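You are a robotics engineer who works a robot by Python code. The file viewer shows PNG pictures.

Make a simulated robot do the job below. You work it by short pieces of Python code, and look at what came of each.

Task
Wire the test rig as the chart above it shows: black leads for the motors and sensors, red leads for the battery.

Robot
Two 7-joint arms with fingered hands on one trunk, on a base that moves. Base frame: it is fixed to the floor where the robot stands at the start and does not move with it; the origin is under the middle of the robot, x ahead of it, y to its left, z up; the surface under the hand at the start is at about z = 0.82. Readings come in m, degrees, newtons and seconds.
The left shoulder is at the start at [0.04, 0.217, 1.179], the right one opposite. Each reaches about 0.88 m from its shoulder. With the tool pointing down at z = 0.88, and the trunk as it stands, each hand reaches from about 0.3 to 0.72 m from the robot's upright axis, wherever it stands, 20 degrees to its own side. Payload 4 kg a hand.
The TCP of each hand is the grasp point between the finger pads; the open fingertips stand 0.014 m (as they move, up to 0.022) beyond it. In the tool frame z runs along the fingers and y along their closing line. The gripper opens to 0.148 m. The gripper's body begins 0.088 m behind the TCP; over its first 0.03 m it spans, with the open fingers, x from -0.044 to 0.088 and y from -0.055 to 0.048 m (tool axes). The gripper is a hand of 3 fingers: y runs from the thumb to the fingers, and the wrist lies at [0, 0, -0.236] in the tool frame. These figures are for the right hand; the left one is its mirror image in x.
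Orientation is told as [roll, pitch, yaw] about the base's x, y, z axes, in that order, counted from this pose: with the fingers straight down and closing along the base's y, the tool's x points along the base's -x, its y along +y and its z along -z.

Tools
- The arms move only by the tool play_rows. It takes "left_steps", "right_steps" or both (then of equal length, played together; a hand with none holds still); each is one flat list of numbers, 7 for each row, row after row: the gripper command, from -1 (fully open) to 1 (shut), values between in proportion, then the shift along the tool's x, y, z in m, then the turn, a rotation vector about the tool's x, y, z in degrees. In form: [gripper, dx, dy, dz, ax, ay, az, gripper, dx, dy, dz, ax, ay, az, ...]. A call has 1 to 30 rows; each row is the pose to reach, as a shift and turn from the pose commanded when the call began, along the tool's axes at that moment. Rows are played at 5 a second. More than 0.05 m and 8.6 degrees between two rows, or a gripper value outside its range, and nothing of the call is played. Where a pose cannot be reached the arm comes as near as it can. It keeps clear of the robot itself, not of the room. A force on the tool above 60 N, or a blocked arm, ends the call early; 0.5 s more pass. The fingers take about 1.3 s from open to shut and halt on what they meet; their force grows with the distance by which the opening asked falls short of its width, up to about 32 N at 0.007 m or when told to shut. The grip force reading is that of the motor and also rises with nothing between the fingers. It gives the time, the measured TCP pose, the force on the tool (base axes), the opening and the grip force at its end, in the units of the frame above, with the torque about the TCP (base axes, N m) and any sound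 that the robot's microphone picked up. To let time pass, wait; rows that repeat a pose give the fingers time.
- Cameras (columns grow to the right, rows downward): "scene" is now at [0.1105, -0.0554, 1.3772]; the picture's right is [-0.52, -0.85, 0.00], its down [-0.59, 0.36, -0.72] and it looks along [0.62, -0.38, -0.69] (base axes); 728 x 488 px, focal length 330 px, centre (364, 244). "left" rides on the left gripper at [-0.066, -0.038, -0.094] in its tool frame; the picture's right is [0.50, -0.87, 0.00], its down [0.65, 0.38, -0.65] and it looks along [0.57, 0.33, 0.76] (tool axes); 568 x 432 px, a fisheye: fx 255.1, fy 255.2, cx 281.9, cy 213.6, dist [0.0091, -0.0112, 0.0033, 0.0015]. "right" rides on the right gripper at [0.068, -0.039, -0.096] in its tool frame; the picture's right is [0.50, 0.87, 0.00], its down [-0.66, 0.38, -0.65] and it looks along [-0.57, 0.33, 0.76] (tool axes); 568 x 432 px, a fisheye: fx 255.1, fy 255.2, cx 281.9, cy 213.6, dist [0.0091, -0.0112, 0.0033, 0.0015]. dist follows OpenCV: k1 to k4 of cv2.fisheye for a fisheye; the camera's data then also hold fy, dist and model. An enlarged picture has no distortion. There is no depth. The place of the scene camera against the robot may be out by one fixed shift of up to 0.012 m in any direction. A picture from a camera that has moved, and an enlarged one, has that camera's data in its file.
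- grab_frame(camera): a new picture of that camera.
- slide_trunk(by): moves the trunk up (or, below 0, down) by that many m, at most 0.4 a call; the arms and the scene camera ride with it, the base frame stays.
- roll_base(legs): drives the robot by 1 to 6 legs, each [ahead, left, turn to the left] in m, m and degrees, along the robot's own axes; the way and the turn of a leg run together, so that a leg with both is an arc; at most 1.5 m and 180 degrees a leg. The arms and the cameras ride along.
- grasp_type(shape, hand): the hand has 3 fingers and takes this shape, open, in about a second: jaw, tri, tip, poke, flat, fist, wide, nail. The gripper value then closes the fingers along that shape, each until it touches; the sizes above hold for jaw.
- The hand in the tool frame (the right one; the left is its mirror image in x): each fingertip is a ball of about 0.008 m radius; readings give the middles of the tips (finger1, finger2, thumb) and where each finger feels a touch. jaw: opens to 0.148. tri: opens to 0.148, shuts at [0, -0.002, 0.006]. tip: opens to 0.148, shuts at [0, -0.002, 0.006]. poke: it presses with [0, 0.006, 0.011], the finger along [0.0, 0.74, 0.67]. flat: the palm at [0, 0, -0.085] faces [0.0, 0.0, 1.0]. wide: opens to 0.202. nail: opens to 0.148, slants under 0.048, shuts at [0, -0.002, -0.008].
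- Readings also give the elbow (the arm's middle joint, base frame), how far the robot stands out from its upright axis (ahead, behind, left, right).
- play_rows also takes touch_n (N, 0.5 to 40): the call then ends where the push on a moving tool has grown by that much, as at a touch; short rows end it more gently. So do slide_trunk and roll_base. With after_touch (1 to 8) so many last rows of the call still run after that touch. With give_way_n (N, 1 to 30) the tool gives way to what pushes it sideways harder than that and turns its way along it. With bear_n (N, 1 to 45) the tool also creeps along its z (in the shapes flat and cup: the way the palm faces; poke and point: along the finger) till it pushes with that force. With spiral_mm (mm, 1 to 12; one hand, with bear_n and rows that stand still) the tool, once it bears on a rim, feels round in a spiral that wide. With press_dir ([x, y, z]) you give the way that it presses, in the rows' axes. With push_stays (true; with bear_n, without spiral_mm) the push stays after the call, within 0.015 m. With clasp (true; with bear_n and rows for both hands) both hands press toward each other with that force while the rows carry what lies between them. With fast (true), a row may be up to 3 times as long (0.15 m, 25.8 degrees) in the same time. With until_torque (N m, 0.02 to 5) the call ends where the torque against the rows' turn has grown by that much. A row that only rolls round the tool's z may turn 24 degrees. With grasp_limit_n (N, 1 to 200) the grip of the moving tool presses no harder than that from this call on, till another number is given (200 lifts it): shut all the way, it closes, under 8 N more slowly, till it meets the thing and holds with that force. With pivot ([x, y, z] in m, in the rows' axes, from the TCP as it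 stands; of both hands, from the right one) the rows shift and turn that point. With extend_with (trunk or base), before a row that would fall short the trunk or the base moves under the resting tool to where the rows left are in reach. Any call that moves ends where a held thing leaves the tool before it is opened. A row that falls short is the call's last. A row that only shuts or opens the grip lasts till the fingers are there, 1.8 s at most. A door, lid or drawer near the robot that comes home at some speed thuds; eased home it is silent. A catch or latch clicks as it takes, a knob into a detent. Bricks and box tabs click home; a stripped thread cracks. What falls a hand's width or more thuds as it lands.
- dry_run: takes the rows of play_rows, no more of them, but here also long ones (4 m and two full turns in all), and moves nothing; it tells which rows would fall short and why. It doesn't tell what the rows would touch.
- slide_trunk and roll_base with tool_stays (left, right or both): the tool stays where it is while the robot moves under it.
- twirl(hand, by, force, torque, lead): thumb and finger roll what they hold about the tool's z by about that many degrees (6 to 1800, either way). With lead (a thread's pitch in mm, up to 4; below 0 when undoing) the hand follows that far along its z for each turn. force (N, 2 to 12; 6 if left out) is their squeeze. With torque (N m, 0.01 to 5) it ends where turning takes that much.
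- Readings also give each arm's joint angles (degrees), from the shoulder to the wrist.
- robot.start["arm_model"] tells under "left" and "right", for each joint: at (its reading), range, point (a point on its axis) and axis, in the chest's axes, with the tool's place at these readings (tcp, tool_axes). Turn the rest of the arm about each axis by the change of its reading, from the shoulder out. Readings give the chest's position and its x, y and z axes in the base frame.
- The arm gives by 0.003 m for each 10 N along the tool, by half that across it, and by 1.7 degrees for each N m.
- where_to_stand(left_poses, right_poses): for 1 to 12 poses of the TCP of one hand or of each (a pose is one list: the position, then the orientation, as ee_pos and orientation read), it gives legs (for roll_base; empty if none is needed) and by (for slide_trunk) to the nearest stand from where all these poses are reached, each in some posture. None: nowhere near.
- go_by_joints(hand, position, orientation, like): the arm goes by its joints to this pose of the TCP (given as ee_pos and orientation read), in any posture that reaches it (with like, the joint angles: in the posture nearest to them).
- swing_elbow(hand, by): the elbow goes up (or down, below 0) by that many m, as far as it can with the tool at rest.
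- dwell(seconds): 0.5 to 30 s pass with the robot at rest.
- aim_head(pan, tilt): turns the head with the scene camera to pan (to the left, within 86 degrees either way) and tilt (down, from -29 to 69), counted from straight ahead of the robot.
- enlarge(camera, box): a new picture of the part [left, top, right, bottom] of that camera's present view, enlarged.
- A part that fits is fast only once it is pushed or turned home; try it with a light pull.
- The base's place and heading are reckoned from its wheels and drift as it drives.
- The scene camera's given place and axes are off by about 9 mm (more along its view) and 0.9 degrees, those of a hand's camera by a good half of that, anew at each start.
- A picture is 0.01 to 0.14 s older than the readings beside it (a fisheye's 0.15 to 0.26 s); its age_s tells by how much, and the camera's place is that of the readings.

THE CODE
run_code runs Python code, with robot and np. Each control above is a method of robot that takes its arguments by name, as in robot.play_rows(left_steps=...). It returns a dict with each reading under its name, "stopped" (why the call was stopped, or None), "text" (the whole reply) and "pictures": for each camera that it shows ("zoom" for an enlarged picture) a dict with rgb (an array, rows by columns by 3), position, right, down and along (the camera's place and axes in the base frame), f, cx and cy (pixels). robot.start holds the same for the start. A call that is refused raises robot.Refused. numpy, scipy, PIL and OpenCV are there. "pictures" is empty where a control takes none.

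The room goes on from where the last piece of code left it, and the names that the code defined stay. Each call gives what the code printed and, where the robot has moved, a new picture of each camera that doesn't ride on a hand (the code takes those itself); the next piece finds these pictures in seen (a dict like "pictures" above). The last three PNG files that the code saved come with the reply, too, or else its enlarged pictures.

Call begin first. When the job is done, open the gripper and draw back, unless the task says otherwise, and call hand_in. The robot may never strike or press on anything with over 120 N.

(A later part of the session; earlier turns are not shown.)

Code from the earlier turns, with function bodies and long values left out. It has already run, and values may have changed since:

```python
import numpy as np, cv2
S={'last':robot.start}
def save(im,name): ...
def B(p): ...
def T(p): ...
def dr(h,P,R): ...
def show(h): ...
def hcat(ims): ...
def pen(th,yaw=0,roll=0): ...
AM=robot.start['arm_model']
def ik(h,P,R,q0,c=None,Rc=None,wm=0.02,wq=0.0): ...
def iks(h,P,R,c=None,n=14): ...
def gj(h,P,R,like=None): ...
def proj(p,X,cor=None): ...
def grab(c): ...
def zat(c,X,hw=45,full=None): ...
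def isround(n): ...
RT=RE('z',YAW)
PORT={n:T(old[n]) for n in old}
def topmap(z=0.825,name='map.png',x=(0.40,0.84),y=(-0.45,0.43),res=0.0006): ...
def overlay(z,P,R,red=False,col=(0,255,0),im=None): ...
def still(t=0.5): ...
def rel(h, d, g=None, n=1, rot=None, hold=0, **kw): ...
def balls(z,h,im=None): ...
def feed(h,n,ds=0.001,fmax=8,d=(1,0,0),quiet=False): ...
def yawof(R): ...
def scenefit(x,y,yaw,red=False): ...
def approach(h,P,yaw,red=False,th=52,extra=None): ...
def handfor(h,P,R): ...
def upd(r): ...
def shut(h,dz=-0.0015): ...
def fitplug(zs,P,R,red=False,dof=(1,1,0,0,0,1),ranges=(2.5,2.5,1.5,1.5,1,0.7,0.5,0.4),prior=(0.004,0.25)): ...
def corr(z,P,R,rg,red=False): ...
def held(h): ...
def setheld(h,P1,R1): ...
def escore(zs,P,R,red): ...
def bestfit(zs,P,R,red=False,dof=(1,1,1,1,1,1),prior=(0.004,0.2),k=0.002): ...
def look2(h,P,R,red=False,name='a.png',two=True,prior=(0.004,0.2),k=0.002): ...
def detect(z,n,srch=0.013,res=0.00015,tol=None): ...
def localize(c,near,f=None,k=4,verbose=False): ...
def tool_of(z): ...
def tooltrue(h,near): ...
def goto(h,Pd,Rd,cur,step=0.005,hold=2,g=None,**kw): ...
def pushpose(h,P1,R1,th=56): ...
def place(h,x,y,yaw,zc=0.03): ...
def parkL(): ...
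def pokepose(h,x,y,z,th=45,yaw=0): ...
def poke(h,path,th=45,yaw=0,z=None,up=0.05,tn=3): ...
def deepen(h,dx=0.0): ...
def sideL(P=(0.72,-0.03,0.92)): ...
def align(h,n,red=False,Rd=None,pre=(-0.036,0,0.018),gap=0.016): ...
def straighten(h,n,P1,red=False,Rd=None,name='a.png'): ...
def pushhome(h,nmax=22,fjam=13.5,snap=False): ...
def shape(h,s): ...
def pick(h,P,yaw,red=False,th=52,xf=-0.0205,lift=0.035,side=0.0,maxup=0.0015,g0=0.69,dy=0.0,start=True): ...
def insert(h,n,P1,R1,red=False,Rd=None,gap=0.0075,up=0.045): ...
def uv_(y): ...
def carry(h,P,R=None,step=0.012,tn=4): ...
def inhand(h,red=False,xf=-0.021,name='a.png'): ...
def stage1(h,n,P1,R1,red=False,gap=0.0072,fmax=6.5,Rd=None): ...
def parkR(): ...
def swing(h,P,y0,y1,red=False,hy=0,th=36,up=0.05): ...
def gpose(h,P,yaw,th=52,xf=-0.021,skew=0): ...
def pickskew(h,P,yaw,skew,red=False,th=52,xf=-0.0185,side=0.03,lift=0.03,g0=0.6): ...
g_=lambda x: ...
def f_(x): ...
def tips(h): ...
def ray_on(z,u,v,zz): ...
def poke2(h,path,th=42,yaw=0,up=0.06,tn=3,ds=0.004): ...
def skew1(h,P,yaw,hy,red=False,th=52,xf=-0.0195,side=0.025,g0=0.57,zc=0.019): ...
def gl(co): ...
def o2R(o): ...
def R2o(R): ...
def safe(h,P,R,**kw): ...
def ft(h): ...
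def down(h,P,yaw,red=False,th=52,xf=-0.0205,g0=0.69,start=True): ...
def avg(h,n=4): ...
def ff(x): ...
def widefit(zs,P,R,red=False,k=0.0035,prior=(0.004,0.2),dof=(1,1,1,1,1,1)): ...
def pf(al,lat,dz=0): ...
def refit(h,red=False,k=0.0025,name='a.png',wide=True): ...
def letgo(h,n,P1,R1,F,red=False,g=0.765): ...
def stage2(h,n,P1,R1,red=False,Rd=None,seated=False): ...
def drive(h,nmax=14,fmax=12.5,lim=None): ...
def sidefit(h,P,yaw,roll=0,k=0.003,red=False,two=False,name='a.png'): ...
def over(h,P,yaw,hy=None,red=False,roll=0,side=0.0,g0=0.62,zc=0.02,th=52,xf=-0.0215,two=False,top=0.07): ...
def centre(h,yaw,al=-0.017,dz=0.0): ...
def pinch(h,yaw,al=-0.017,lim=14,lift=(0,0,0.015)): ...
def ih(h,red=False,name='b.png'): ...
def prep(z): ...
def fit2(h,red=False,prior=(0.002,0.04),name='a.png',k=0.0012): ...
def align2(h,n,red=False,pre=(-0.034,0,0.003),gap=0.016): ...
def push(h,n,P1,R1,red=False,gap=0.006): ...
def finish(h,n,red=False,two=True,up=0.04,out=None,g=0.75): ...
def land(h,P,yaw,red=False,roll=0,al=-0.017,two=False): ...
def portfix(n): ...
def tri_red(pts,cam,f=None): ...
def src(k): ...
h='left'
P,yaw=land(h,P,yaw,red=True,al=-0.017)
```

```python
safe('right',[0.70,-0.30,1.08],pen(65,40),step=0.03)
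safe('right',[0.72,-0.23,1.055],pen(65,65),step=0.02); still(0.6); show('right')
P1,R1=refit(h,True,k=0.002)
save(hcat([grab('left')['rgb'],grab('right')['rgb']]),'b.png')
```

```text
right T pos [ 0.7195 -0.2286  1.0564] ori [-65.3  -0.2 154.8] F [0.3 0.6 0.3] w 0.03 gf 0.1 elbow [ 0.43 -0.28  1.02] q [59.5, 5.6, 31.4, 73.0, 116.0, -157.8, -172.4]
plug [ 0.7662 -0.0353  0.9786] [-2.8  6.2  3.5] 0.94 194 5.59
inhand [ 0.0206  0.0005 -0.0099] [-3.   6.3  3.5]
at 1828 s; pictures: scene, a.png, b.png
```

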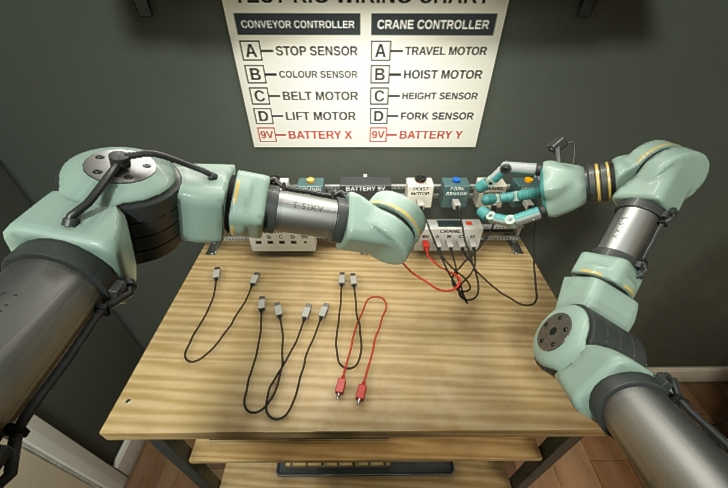

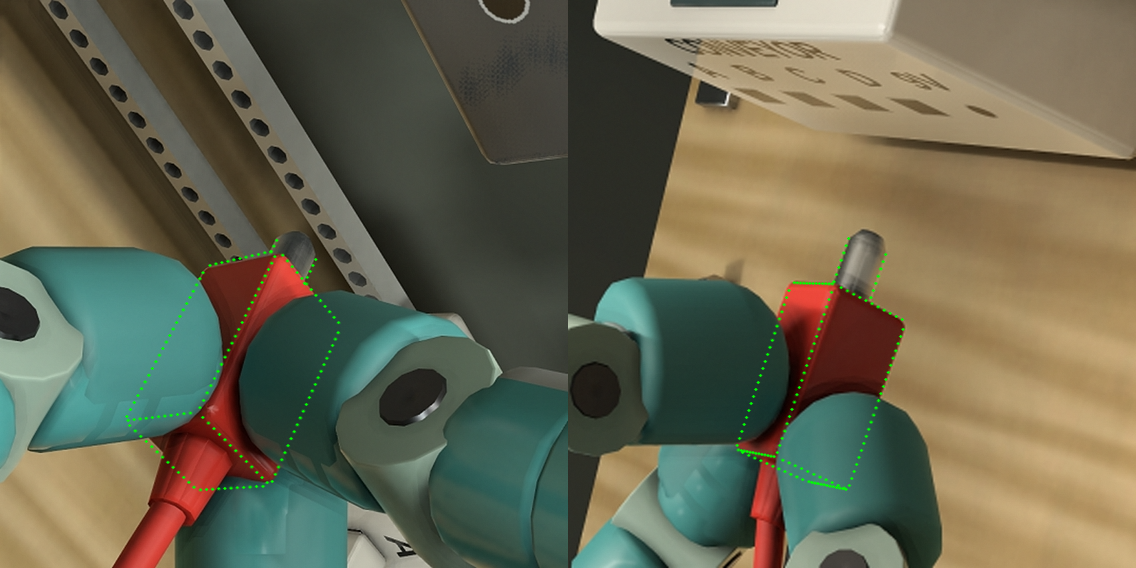

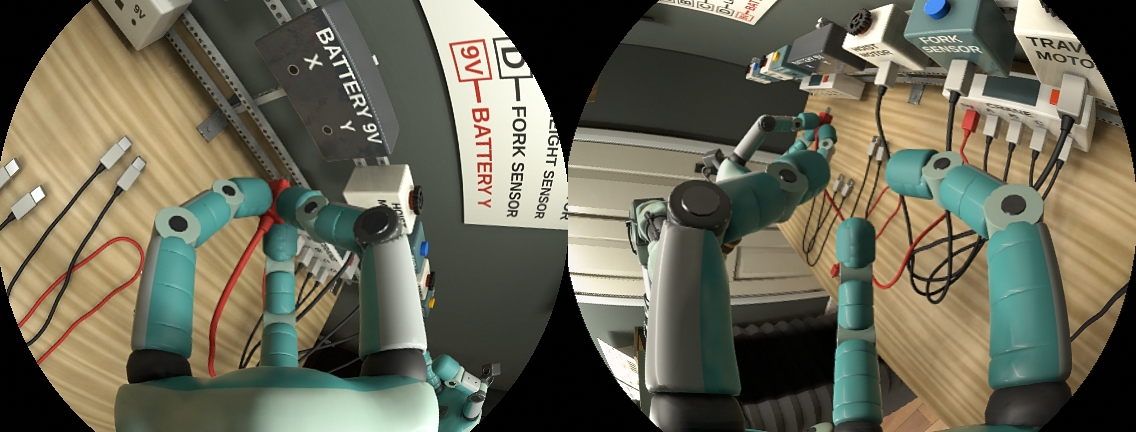

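```python
n='bY'; P1,R1=align2(h,n,True,pre=(-0.034,0,0.003),gap=0.014); show(h)
for z in S['zs']:
    Pq,s_=detect(z,n,0.010,tol=0.003); print(z['cam'],round(s_,2),(Pq-PORT[n]).round(4),np.round(z.get('dc',0),4))
def portov(z,n,im):
    a=np.linspace(0,2*np.pi,24); X=PORT[n]+(np.c_[0*a,np.cos(a),np.sin(a)]*0.0032 if isround(n) else np.array([[0,sy*0.0063,sz*0.0028] for sy in np.linspace(-1,1,9) for sz in (-1,1)]))
    for u,v in proj(z,X): cv2.circle(im,(int(round(u)),int(round(v))),1,(0,255,255),-1)
    return im
save(hcat([portov(z,n,np.ascontiguousarray(overlay(z,P1,R1,True))) for z in S['zs']]),'a.png')
```

```text
carry [ 0.769 -0.036  0.995] [-0.  -0.4  0.3] 0.0164
plug [ 0.7912 -0.0366  0.9865] [ 0.2  0.1 -0.1] 0.88 191 [5.4, 5.9] inhand [ 0.0209  0.0004 -0.0104] [-2.3  6.4  3.4]
plug [ 0.8093 -0.0364  0.9836] [-0.1 -0.1  0.1] 0.94 194 [5.4, 5.4] inhand [ 0.0208  0.0003 -0.0106] [-2.6  6.2  3.7]
off [-0.0155 -0.0005 -0.0004] [ 0.1  0.2 -0.5]
plug [ 0.8106 -0.036   0.9839] [-0.7  0.4 -0.4] 0.94 195 [5.3, 5.4] inhand [ 0.0209  0.0001 -0.0109] [-3.2  6.7  3.1]
off [-0.0142 -0.0001 -0.0001] nose [-0.0022 -0.0001 -0.0002] w 0.0163 f 14.3 r=[0.0127 0.0133 0.0076] z=[0.0044 0.0035 0.0019] F=[ 0.2 -0.2 -0.2] touch=[[-0.0077, 0.0051, 0.0055], [0.0076, 0.0056, 0.0035], [0.0, -0.0017, 0.0055]]
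left T pos [ 0.7898 -0.0342  0.9918] ori [-62.2  -2.9  86.5] F [ 0.4 -0.6  0.2] w 0.0163 gf 14.3 elbow [0.48 0.22 1.19] q [92.8, 6.7, -108.8, 83.2, 51.2, -80.4, -60.8]
left 0.86 [ 0.     -0.      0.0002] [-0.0006  0.0009  0.001  -0.0002 -0.0001  0.0009]
right 0.3 [ 0.     -0.0013  0.0005] [ 0.0001  0.0008  0.0004 -0.0007  0.0002 -0.    ]
at 1833 s; pictures: scene, b.png, a.png
```

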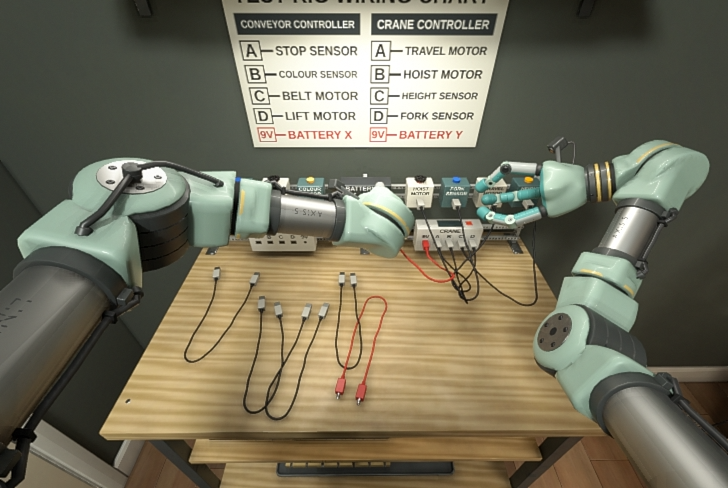

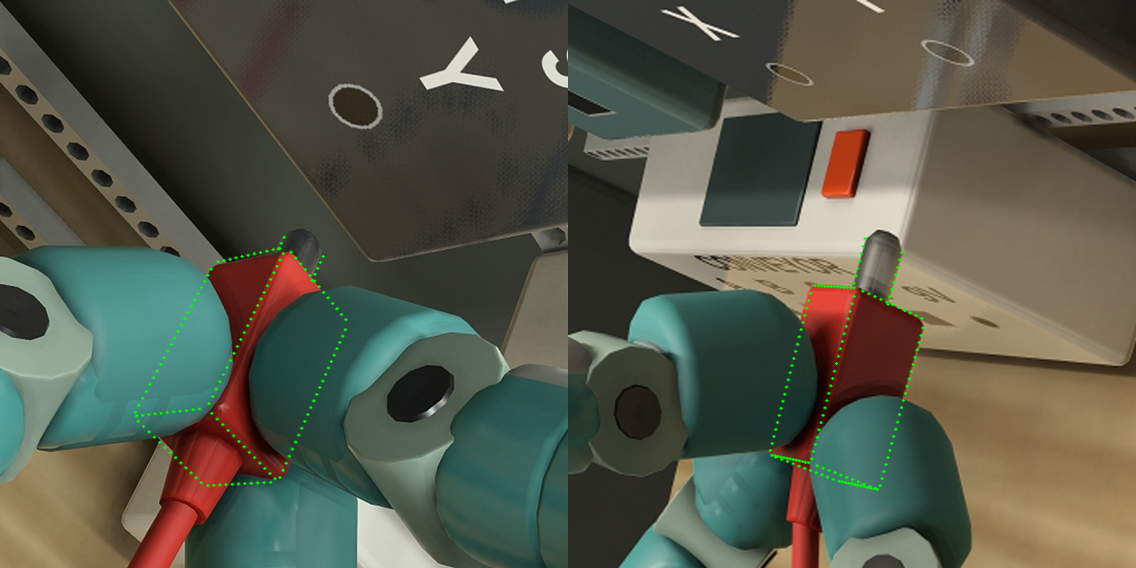

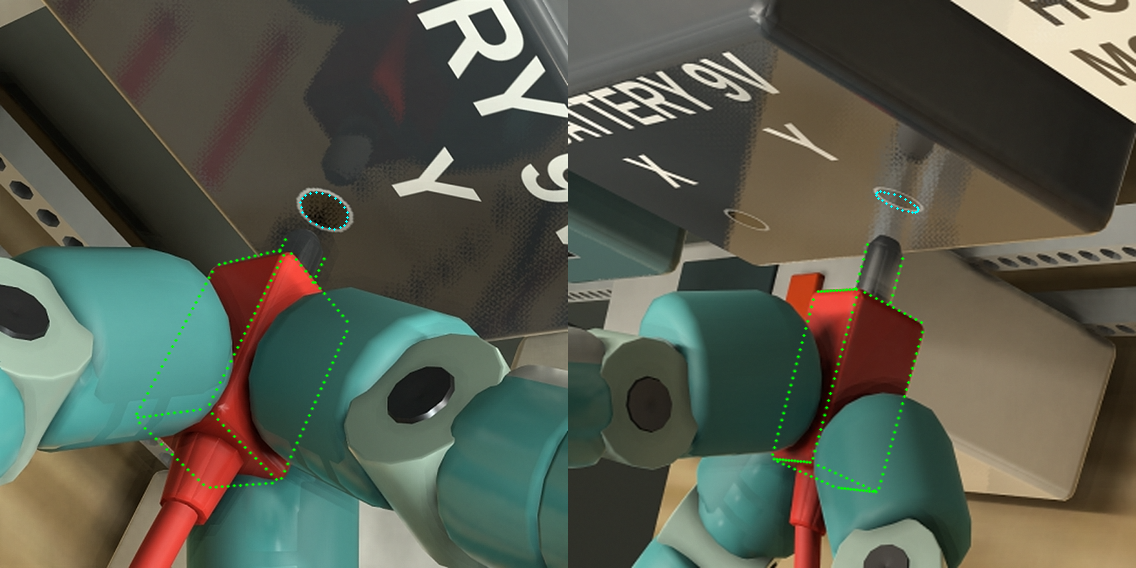

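```python
snap,P1,R1=push(h,n,P1,R1,True,gap=0.005)
```

```text
[(-0.2, -0.2, -0.0), (-0.2, -0.3, -0.2), (0.4, -0.3, -0.0), (0.0, -0.2, -0.4), (-0.1, -0.1, -0.0), (-1.1, -0.3, -0.1), (-2.5, -0.0, -0.0), (-2.5, -0.5, -0.3), (-3.2, -0.1, -0.1), (-4.5, -0.1, 0.2), (-5.0, -0.1, -0.2), (-6.7, -0.4, -0.0)] 0.017
right no ports
plug [ 0.8217 -0.0371  0.9828] [-1.3  1.6 -0.1] 0.93 171 5.52
in [-0.0031 -0.0012 -0.0012]
[(-7.1, 0.5, 0.0), (-8.3, 0.4, 0.0), (-8.9, 0.9, 0.1), (-8.1, 0.6, 0.4), (-7.0, -0.1, -0.0), 'snap', (-9.3, 0.3, -0.7)]
w 0.0167 f 23.7 r=[0.0127 0.0143 0.0058] z=[0.0038 0.003  0.0004] F=[-9.3  0.3 -0.7] touch=[[-0.0073, 0.0057, 0.0053], [0.0072, 0.0063, 0.0029], [-0.0005, -0.0014, 0.0036]]
right no ports
plug [ 0.8262 -0.0375  0.9825] [-2.4  5.  -4.2] 0.89 148 5.45
snap True [ 0.0014 -0.0016 -0.0015]
at 1851 s; pictures: scene, b.png, a.png
```

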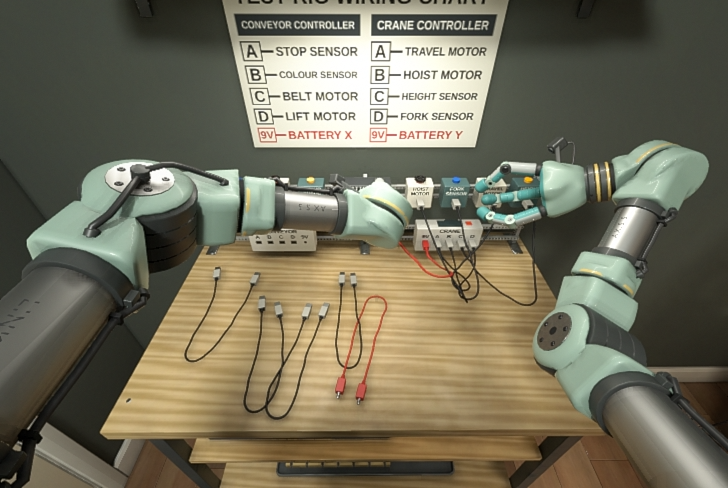

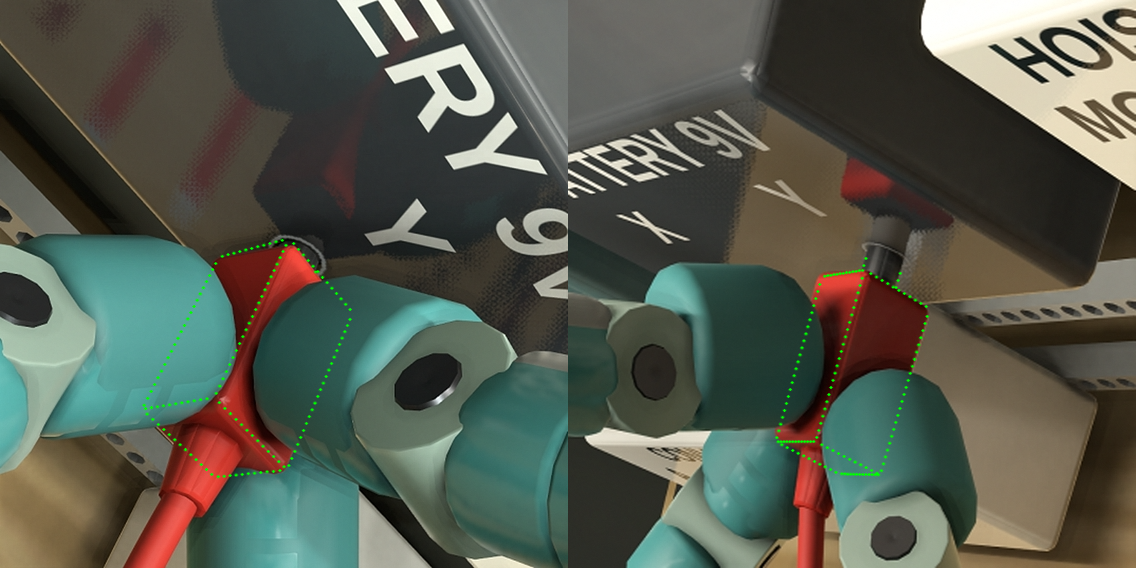

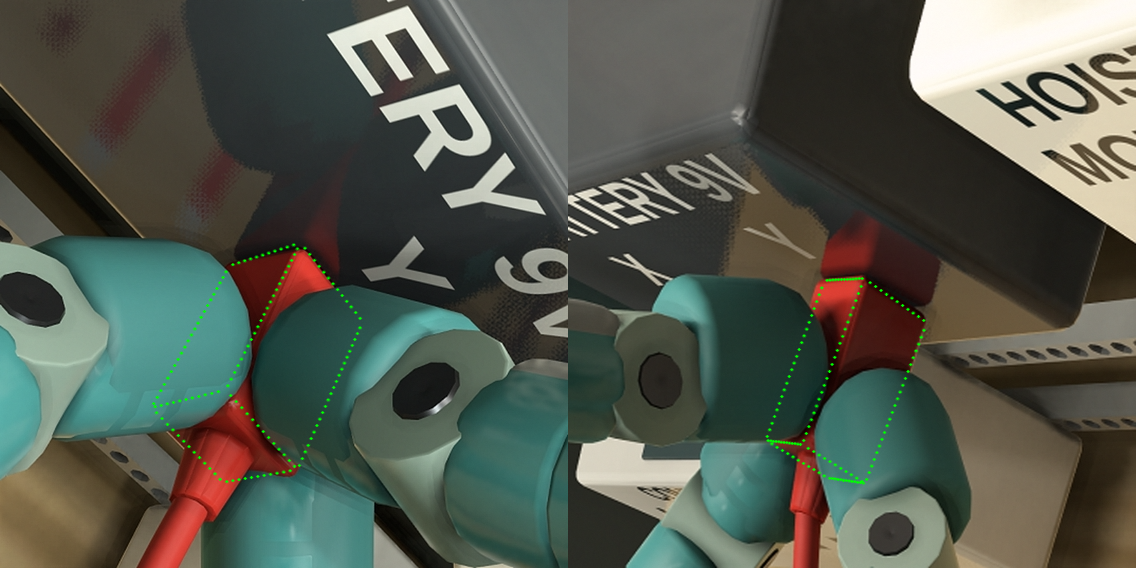

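```python
finish(h,n,True)
```

```text
pull [-7.5, -5.2, -1.5, 0.7, 3.3]
open [ 0.3 -0.5 -0.7] None
[-0.6  0.1  0.1]
plug [ 0.8247 -0.0359  0.9841] [ 2.8 -1.4 -0.8] 0.92 260 5.95
bY gap [-0.0001  0.      0.0001]
at 1859 s; pictures: scene, b.png
```

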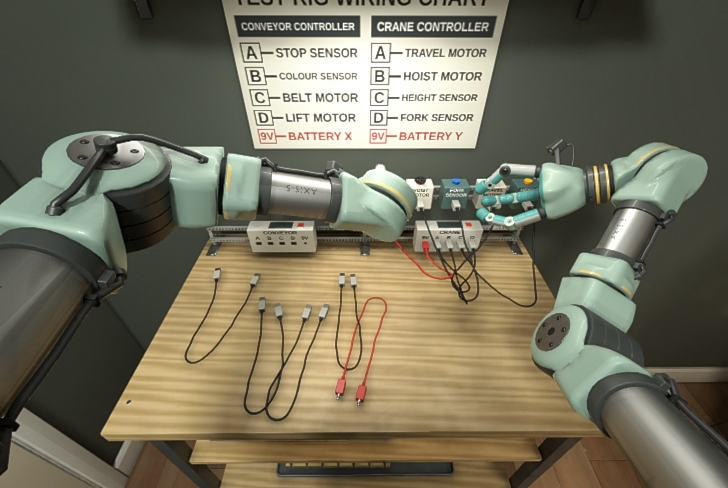

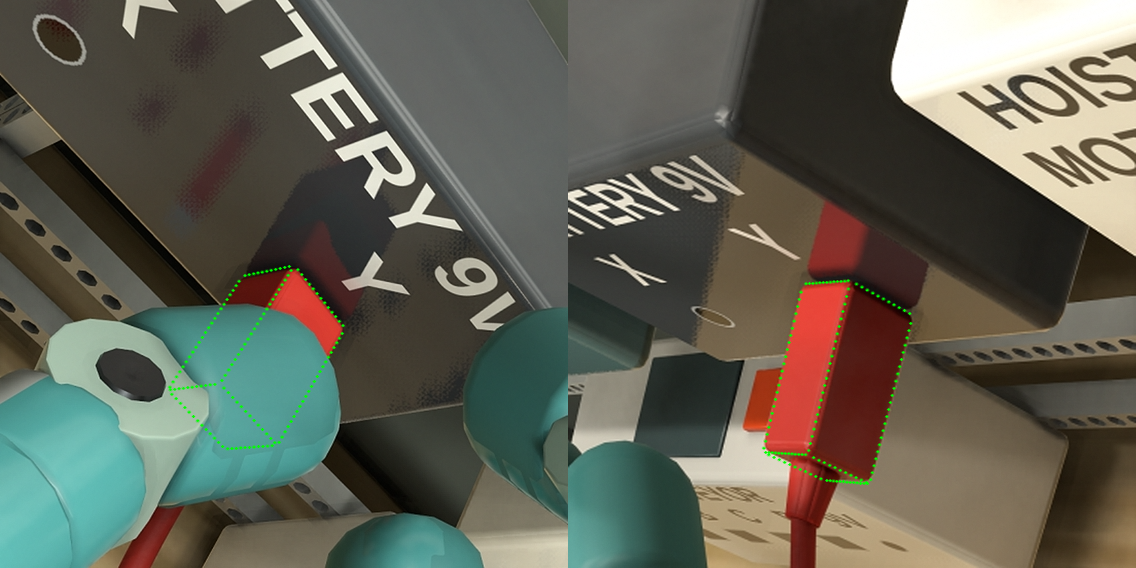

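```python
rel(h,[-0.05,0.02,0.03],n=4,touch_n=3)
safe('left',[0.68,0.15,1.08],pen(62,-10)); safe('left',[0.64,0.42,1.10],pen(62,-10)); still(0.5)
im=topmap(y=(-0.30,0.43),x=(0.40,0.86),res=0.0005)
z=zat('scene',np.array([0.76,-0.10,0.90]),90); save(z['rgb'],'a.png')
```

```text
at 1868 s; pictures: scene, map.png, a.png
```

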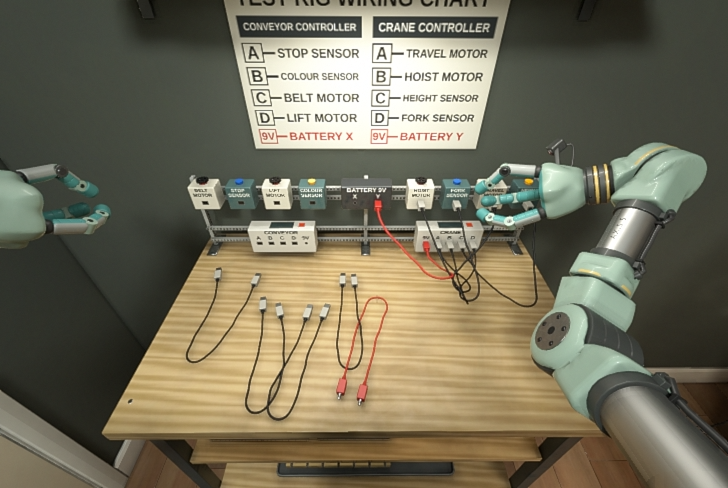

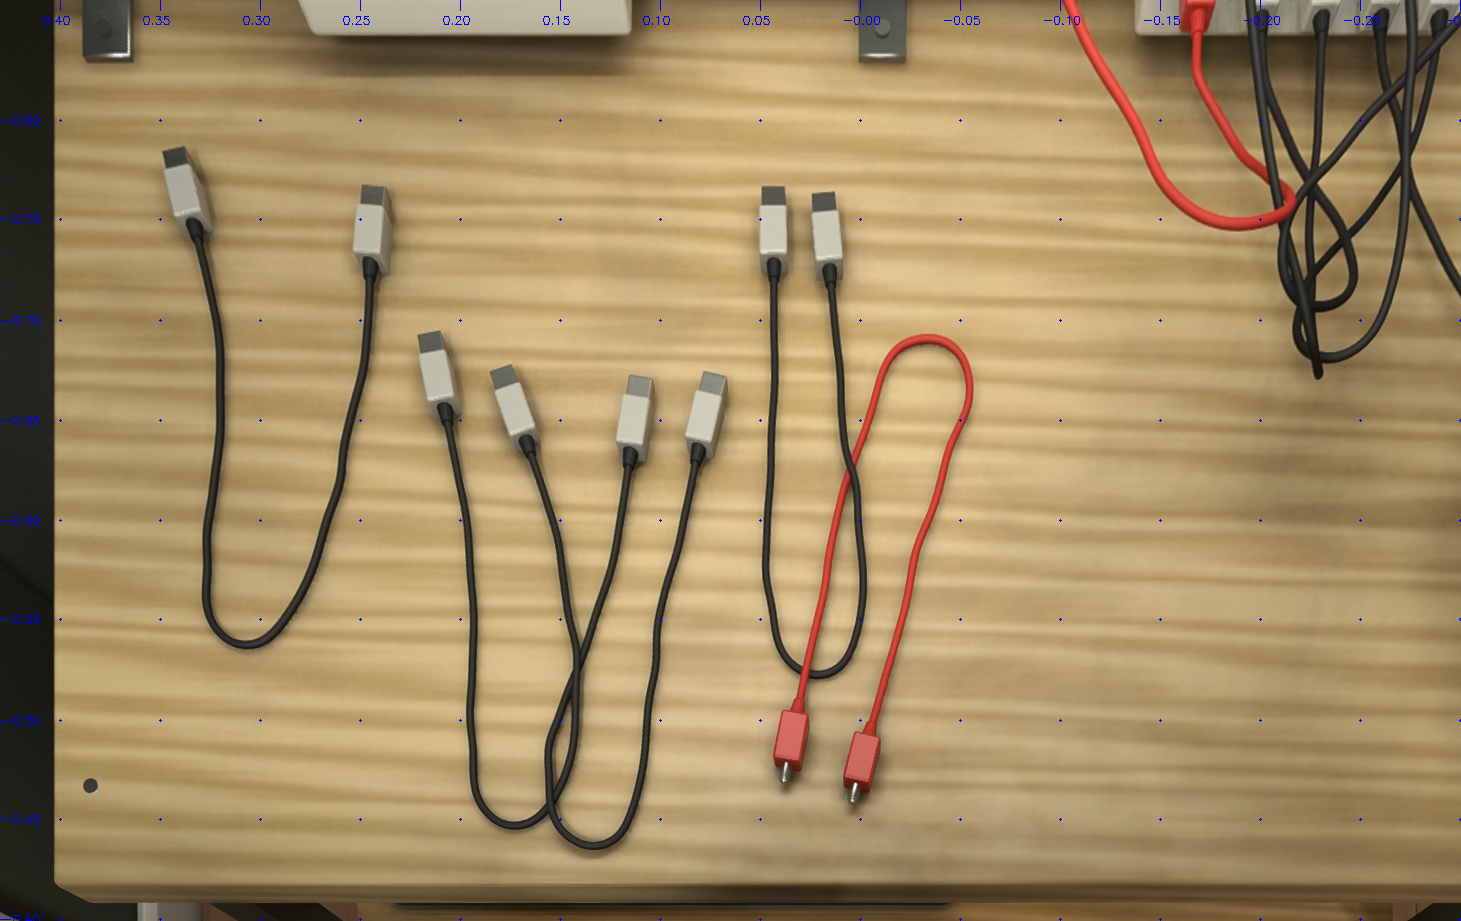

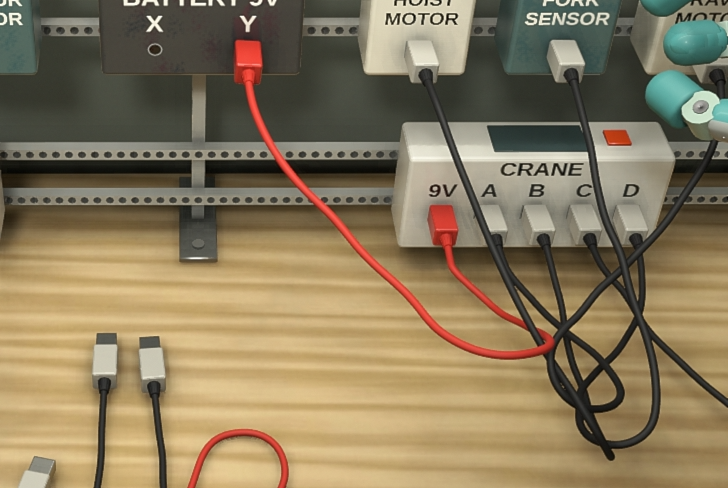

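```python
z=zat('scene',np.array([0.49,0.145,0.822]),40); z2=zat('scene',np.array([0.56,0.015,0.822]),60); save(hcat([z['rgb'],z2['rgb']]),'a.png')
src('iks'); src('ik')
for hh in ('left','right'):
    print(hh,[ (j['range']) for j in robot.start['arm_model'][hh]['joints']] if 'joints' in robot.start['arm_model'][hh] else robot.start['arm_model'][hh].keys())
```

```text
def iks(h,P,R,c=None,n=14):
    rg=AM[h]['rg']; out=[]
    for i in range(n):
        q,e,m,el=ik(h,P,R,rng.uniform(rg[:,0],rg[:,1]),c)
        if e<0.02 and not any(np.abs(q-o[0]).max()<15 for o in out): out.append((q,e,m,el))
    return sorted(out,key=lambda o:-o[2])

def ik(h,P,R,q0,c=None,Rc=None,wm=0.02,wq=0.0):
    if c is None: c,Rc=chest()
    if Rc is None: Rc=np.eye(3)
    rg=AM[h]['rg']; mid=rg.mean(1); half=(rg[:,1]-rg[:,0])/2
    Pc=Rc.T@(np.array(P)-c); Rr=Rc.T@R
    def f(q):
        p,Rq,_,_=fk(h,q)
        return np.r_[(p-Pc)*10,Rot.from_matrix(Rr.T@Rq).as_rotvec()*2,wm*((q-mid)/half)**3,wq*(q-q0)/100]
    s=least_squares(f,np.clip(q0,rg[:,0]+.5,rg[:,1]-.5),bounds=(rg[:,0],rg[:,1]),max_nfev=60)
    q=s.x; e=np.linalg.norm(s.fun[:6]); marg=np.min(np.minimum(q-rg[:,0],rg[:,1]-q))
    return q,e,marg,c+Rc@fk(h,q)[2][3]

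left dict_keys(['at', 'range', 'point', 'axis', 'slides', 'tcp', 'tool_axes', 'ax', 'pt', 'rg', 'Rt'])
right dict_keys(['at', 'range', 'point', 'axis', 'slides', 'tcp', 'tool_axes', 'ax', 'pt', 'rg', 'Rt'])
at 1868 s; pictures: a.png
```

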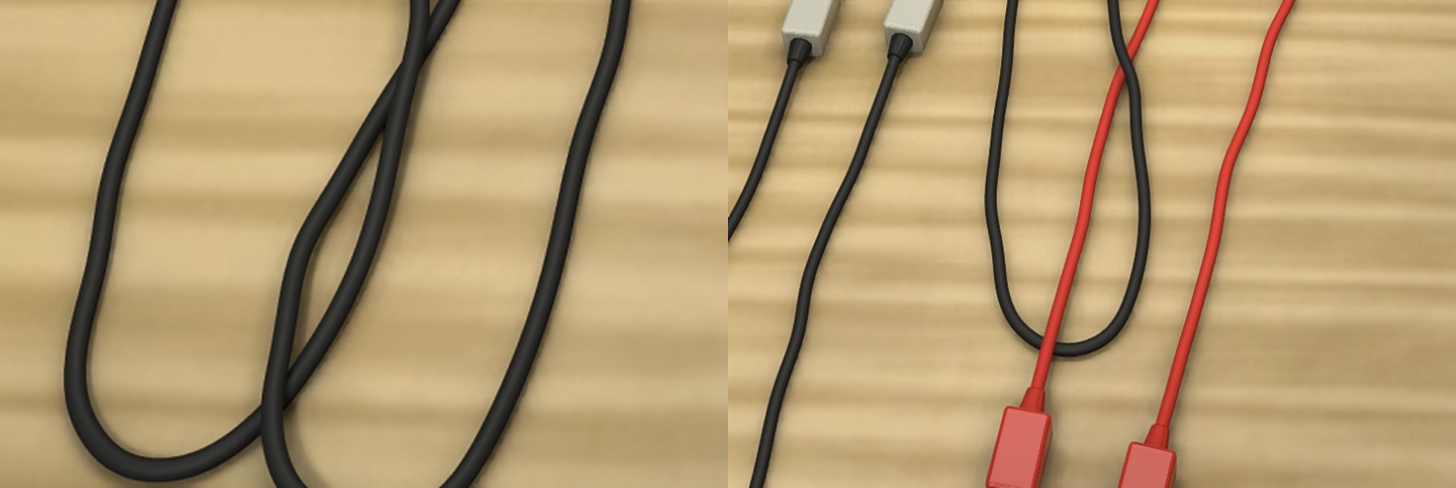

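```python
def portov(z,n,im):
    im=np.ascontiguousarray(im); a=np.linspace(0,2*np.pi,24)
    X=PORT[n]+(np.c_[0*a,np.cos(a),np.sin(a)]*0.0032 if isround(n) else np.array([[0,sy*0.0063,sz*0.0028] for sy in np.linspace(-1,1,9) for sz in (-1,1)]))
    for u,v in proj(z,X): cv2.circle(im,(int(round(u)),int(round(v))),1,(0,255,255),-1)
    return im
def pshow(n,P1,R1,red=False):
    for z in S['zs']:
        Pq,s_=detect(z,n,0.010,tol=0.003); print(z['cam'],round(s_,2),(Pq-PORT[n]).round(4),end='; ')
    print(); save(hcat([portov(z,n,overlay(z,P1,R1,red)) for z in S['zs']]),'a.png')
h='left'
P,yaw,im=scenefit(0.755,0.243,-3); save(im,'b.png')
safe(h,[0.70,0.27,0.98],pen(55,-3),g=0.62)
P,yaw=over(h,P,yaw); show(h)
print(dr('right',[0.72,0.075,1.0],pen(65,65))[:200])
```

```text
scene [0.752  0.2426 0.825 ] [ 0.   0.  -3.8] 0.97 266
fit [0.7523 0.2434 0.825 ] [ 0.   0.  -5.3] 0.99 154 4.64 [-0.3  0.1  0.1]
 tips [[-0.0223, 0.0186, 0.0198], [-0.0209, -0.0198, 0.0196]]
left T pos [0.7294 0.2442 0.8601] ori [-51.6  -0.1  86.1] F [-0.3  0.3 -0.6] w 0.0279 gf 0.0 elbow [0.39 0.45 1.13] q [82.9, 46.0, -112.1, 101.2, 33.4, -56.4, -73.2]
right hand would fall short: row 3, 4, 5, 6, 7, 8 (row 3: joint 6, 7 at its end (1 is at the shoulder); short by 0.019 m and 0.0 degrees; another posture of the arm reaches the last pose; with extend_
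at 1875 s; pictures: scene, b.png, a.png
```

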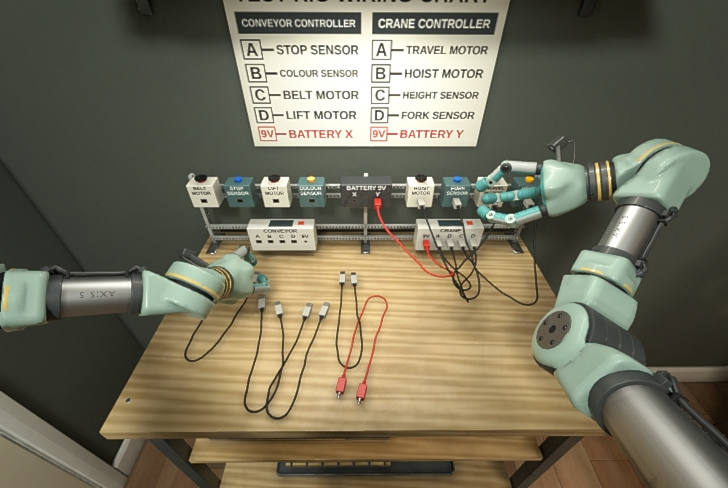

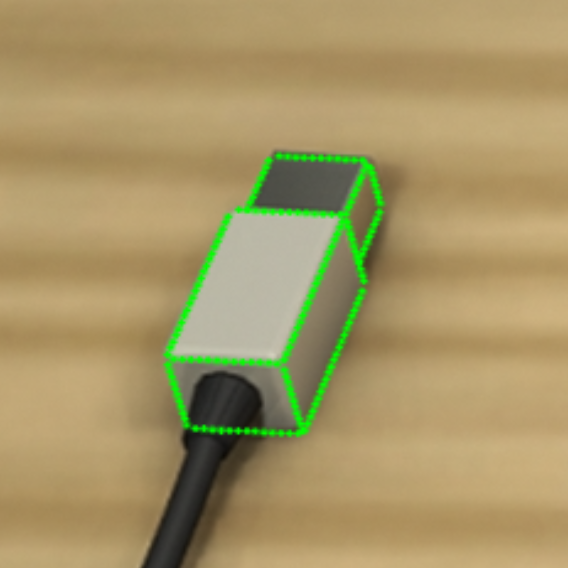

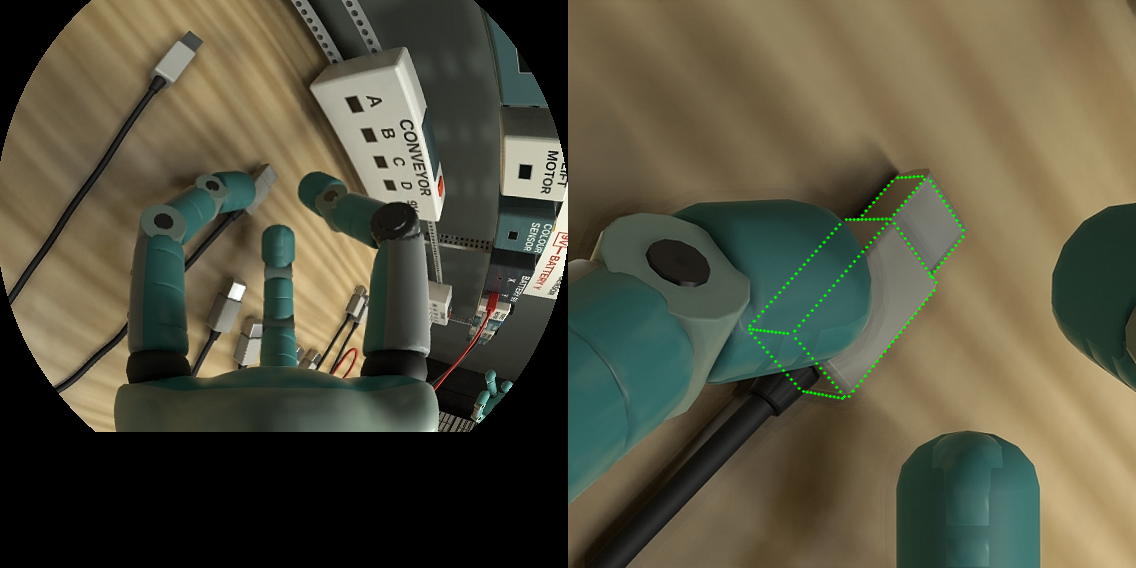

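```python
print(AM['right']['rg'].tolist()); print(AM['left']['rg'].tolist())
for Pq in ([0.72,0.075,1.0],[0.72,0.16,1.07],[0.72,-0.05,1.03],[0.60,-0.30,1.15]):
    print(Pq)
    for q,e,m,el in iks('right',B(Pq),RT@pen(65,65),n=16)[:4]: print('  ',q.round(0),round(m,1),T(el).round(2))
    q,e,m,el=ik('right',B(Pq),RT@pen(65,65),np.array([65,72,-93,80,-52,30,-66.]),wq=0.05); print('  like',q.round(0),round(e,3),round(m,1),T(el).round(2))
```

```text
[[-66.0, 170.0], [-23.0, 147.0], [-147.0, 147.0], [2.0, 144.0], [-164.0, 164.0], [-164.0, 164.0], [-172.0, 172.0]]
[[-66.0, 170.0], [-23.0, 147.0], [-147.0, 147.0], [2.0, 144.0], [-164.0, 164.0], [-164.0, 164.0], [-172.0, 172.0]]
[0.72, 0.075, 1.0]
   [  48.   48.  -41.  102. -119.   52.  -23.] 42.5 [ 0.47 -0.33  1.02]
   [  68.   56.  -73.  102. -108.   30.  -10.] 42.5 [ 0.48 -0.36  1.1 ]
   [ 103.   52. -124.  102.  -10.   -1.  -76.] 22.7 [ 0.5  -0.34  1.22]
   [ 104.   52. -126.  102.  134.    2.  139.] 21.3 [ 0.5  -0.34  1.22]
  like [  73.   56.  -80.  101. -106.   26.   -8.] 0.004 42.6 [ 0.48 -0.36  1.12]
[0.72, 0.16, 1.07]
   [  81.   45.  -78.   99. -119.   37.    6.] 44.8 [ 0.52 -0.29  1.14]
   [ 117.   37. -135.   99.  145.    7.  143.] 11.9 [ 0.51 -0.25  1.3 ]
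   [ 52. -14.  24.  99. 158. 132. -92.] 6.4 [0.43 0.01 0.98]
   [-63. 144.  44.  99. 141.   7. 147.] 3.3 [ 0.51 -0.25  1.3 ]
  like [  79.   45.  -75.   99. -120.   40.    4.] 0.003 44.2 [ 0.52 -0.29  1.13]
[0.72, -0.05, 1.03]
   [ 47.  66. -40. 101. -90.  47. -41.] 42.7 [ 0.42 -0.42  1.08]
   [ 66.  71. -68. 101. -75.  35. -43.] 42.7 [ 0.42 -0.43  1.13]
   [ 86.  72. -94. 101. -61.  27. -50.] 42.7 [ 0.43 -0.43  1.17]
   [ 79.  72. -84. 101. 129. -29. 148.] 24.2 [ 0.43 -0.43  1.15]
  like [ 82.  72. -89. 101. -63.  28. -49.] 0.001 42.8 [ 0.43 -0.43  1.16]
[0.6, -0.3, 1.15]
   [-15.  70.  57.  98. -90. 101. -71.] 46.2 [ 0.29 -0.5   1.08]
   [ 75. 107. -67.  98. -48.  71. -85.] 40.2 [ 0.23 -0.52  1.21]
   [ 143.   29.  112.   98.  -62. -128.   76.] 26.5 [ 0.43 -0.29  1.42]
   [135.  27. 107.  98.  19. 146. 149.] 17.7 [ 0.46 -0.26  1.4 ]
  like [ 79. 106. -70.  98. -50.  72. -84.] 0.001 40.6 [ 0.24 -0.52  1.21]
at 1875 s; pictures: none, as the robot has not moved
```

```python
safe('right',[0.68,-0.32,1.11],pen(65,35),step=0.03)
safe('right',[0.57,-0.40,1.17],pen(65,20),step=0.03); show('right')
r=gj('right',[0.57,-0.33,1.17],pen(65,65),like=[75,107,-67,98,-48,71,-85]); show('right')
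print(dr('right',[0.68,-0.02,1.10],pen(65,65))[:200])
```

```text
right T pos [ 0.5714 -0.4015  1.1701] ori [-6.51e+01  1.00e-01  1.10e+02] F [ 0.5  0.4 -0.4] w 0.03 gf 0.0 elbow [ 0.31 -0.47  1.  ] q [42.7, 39.9, 25.9, 121.5, 117.9, -135.9, -129.2]
right T pos [ 0.5708 -0.33    1.1705] ori [-6.52e+01  1.00e-01  1.55e+02] F [ 0.2 -0.5 -0.2] w 0.0299 gf 0.1 elbow [ 0.2  -0.57  1.21] q [107.4, 77.9, -95.4, 94.7, -52.4, 70.0, -78.3]
every row is in reach
right fingertips at the last pose, as now bent (base frame): [[0.641, -0.275, 1.086], [0.613, -0.247, 1.085], [0.638, -0.251, 1.117]]
at 1884 s; pictures: scene
```

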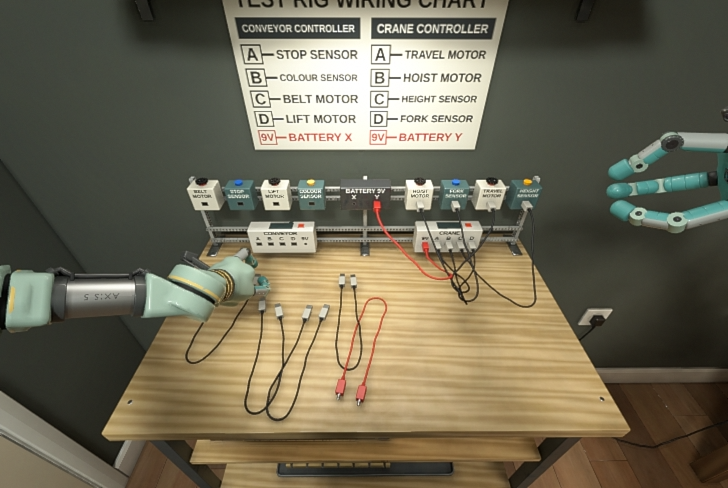

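```python
safe('right',[0.68,-0.02,1.10],pen(65,65),step=0.035)
safe('right',[0.715,0.075,1.0],pen(65,65),step=0.02,touch_n=3); show('right')
P,yaw=sidefit(h,P,yaw)
P,yaw=land(h,P,yaw); pinch(h,yaw); ih(h)
save(grab('right')['rgb'],'a.png')
```

```text
right T pos [0.715  0.0766 1.0012] ori [-65.   -0.3 154.7] F [ 0.4 -0.6 -0.4] w 0.0299 gf 0.1 elbow [ 0.46 -0.34  1.18] q [90.5, 21.9, -106.5, 82.6, -61.5, 11.6, -33.5]
fit [0.7515 0.2429 0.825 ] [ 0.  0. -5.] 0.92 158 4.75 [ 0.6 -0.4  0.1]
 tips [[-0.0224, 0.02, 0.0208], [-0.0211, -0.0184, 0.0207]]
STOP stopped in row 7 (left hand): the force on the tool changed by as much as was asked; the commanded pose now lies on the row's line, as far along as the tool got
fit [0.7514 0.2427 0.825 ] [ 0.   0.  -4.3] 0.95 218 4.75 [ 0.2 -0.4  1.5]
 tips [[-0.0175, 0.0201, 0.0018], [-0.0168, -0.0183, 0.0017]]
STOP stopped in row 5 (left hand): the force on the tool changed by as much as was asked; the commanded pose now lies on the row's line, as far along as the tool got
w 0.0202 f 0.1 r=[0.0184 0.0173 0.0191] z=[0.0062 0.0059 0.0058] F=[-0.2 -0.   0.2] touch=None
w 0.0182 f 11.4 r=[0.0132 0.0127 0.0074] z=[0.0043 0.0032 0.001 ] F=[ 0.   0.  -0.2] touch=[[-0.0065, 0.0031, 0.0035], [0.0065, 0.0034, 0.004], [-0.0002, -0.0036, 0.0046]]
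w 0.0172 f 13.9 r=[0.0132 0.0127 0.0074] z=[0.0043 0.0032 0.001 ] F=[ 0.1 -0.1  0. ] touch=[[-0.0072, 0.0026, 0.0021], [0.0076, 0.0016, 0.0039], [0.0004, -0.0027, 0.0047]]
w 0.0170 f 14.4 r=[0.0132 0.0127 0.0069] z=[0.0043 0.0032 0.0013] F=[-0.1  0.   0.1] touch=[[-0.0069, 0.0038, 0.0044], [0.0072, 0.0025, 0.0042], [0.0004, -0.0022, 0.0052]]
w 0.0171 f 14.1 r=[0.0122 0.012  0.0069] z=[0.0033 0.0037 0.0013] F=[-0.2 -0.3  0.2] touch=[[-0.0074, 0.0041, 0.0042], [0.0071, 0.003, 0.0042], [-0.0001, -0.002, 0.0056]]
0.97 104 5.14 inhand [ 0.0197 -0.0004 -0.0055] [ 0.2 -5.8  1.2]
at 1908 s; pictures: scene, b.png, a.png
```

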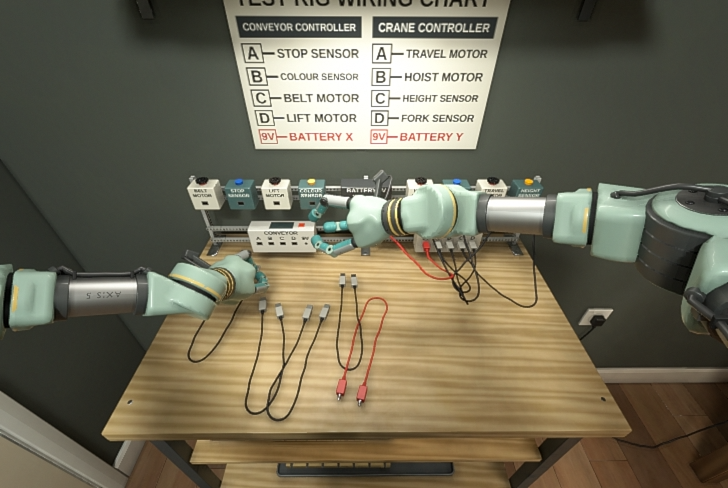

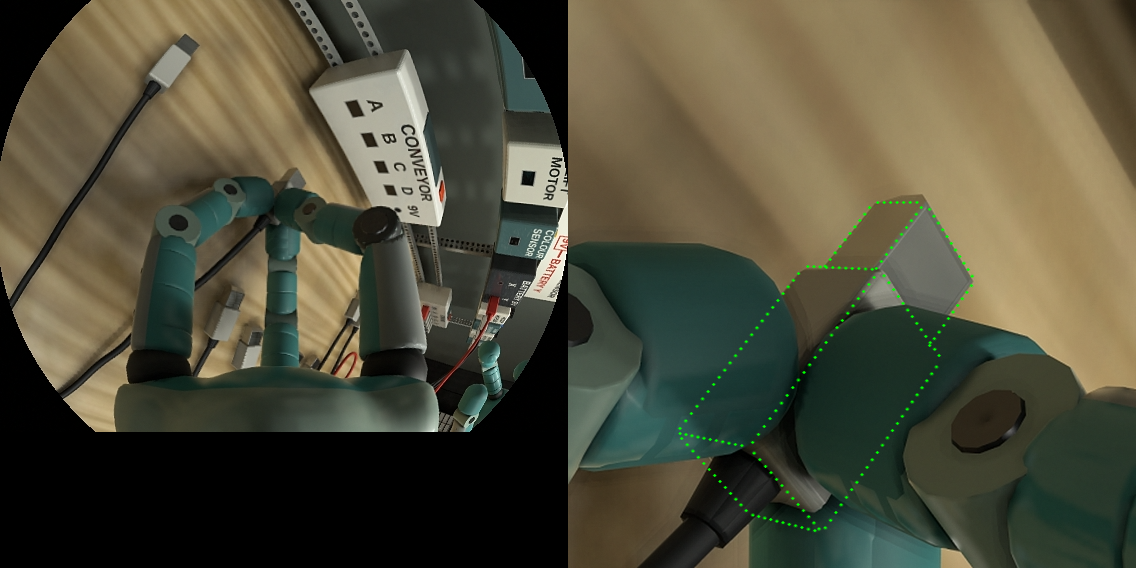

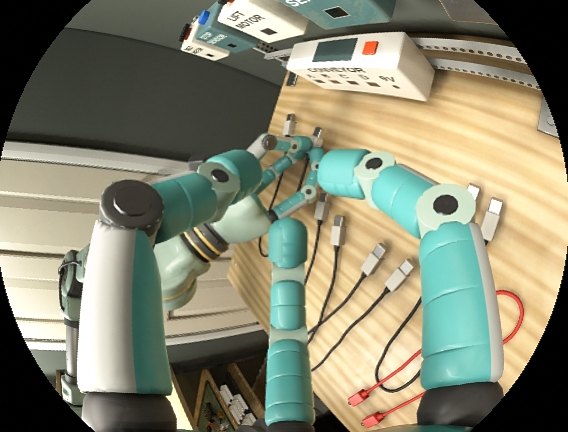

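```python
n='cA'
carry(h,[0.755,0.245,0.885],pen(55,0),step=0.01,tn=3); still(0.5)
P1,R1=refit(h,k=0.002)
P1,R1=align2(h,n,pre=(-0.034,0,0.012)); pshow(n,P1,R1)
```

```text
carry [0.755 0.245 0.885] [-0.7  0.5  0. ] 0.0164
plug [0.7745 0.2429 0.8789] [-1.9 -2.9 -2.6] 0.91 277 5.16
inhand [ 0.021  -0.0016 -0.0075] [-1.7 -3.6 -2.8]
carry [0.77  0.245 0.89 ] [ 0.2 -0.6  0. ] 0.0164
plug [0.7907 0.2441 0.8807] [-0.7 -0.1 -0.7] 0.88 261 [4.6, 4.8] inhand [ 0.0209 -0.0015 -0.0076] [-2.3 -3.9 -3.3]
plug [0.8075 0.2457 0.8688] [ 3.1 -0.5  0.8] 0.88 231 [4.3, 4.4] inhand [ 0.0213 -0.0016 -0.008 ] [ 0.5 -4.5 -2.5]
off [-0.0173  0.0006 -0.0002] [-0.  -0.1 -0.3]
plug [0.809  0.2447 0.8691] [ 0.3  0.2 -0.8] 0.91 241 [4.5, 4.5] inhand [ 0.0211 -0.0013 -0.0079] [ 0.8 -3.9 -3.4]
off [-0.0158 -0.0004  0.0001] nose [-0.0038 -0.0005  0.0001] w 0.0163 f 14.3 r=[0.0122 0.0122 0.0073] z=[0.0033 0.0033 0.0014] F=[ 0.1 -0.1 -0. ] touch=[[-0.0081, 0.0039, 0.0038], [0.0067, 0.0041, 0.0043], [0.0005, -0.0017, 0.0043]]
left 0.55 [ 0.      0.0001 -0.0001]; right 0.24 [0.     0.     0.0002];
at 1916 s; pictures: scene, b.png, a.png
```

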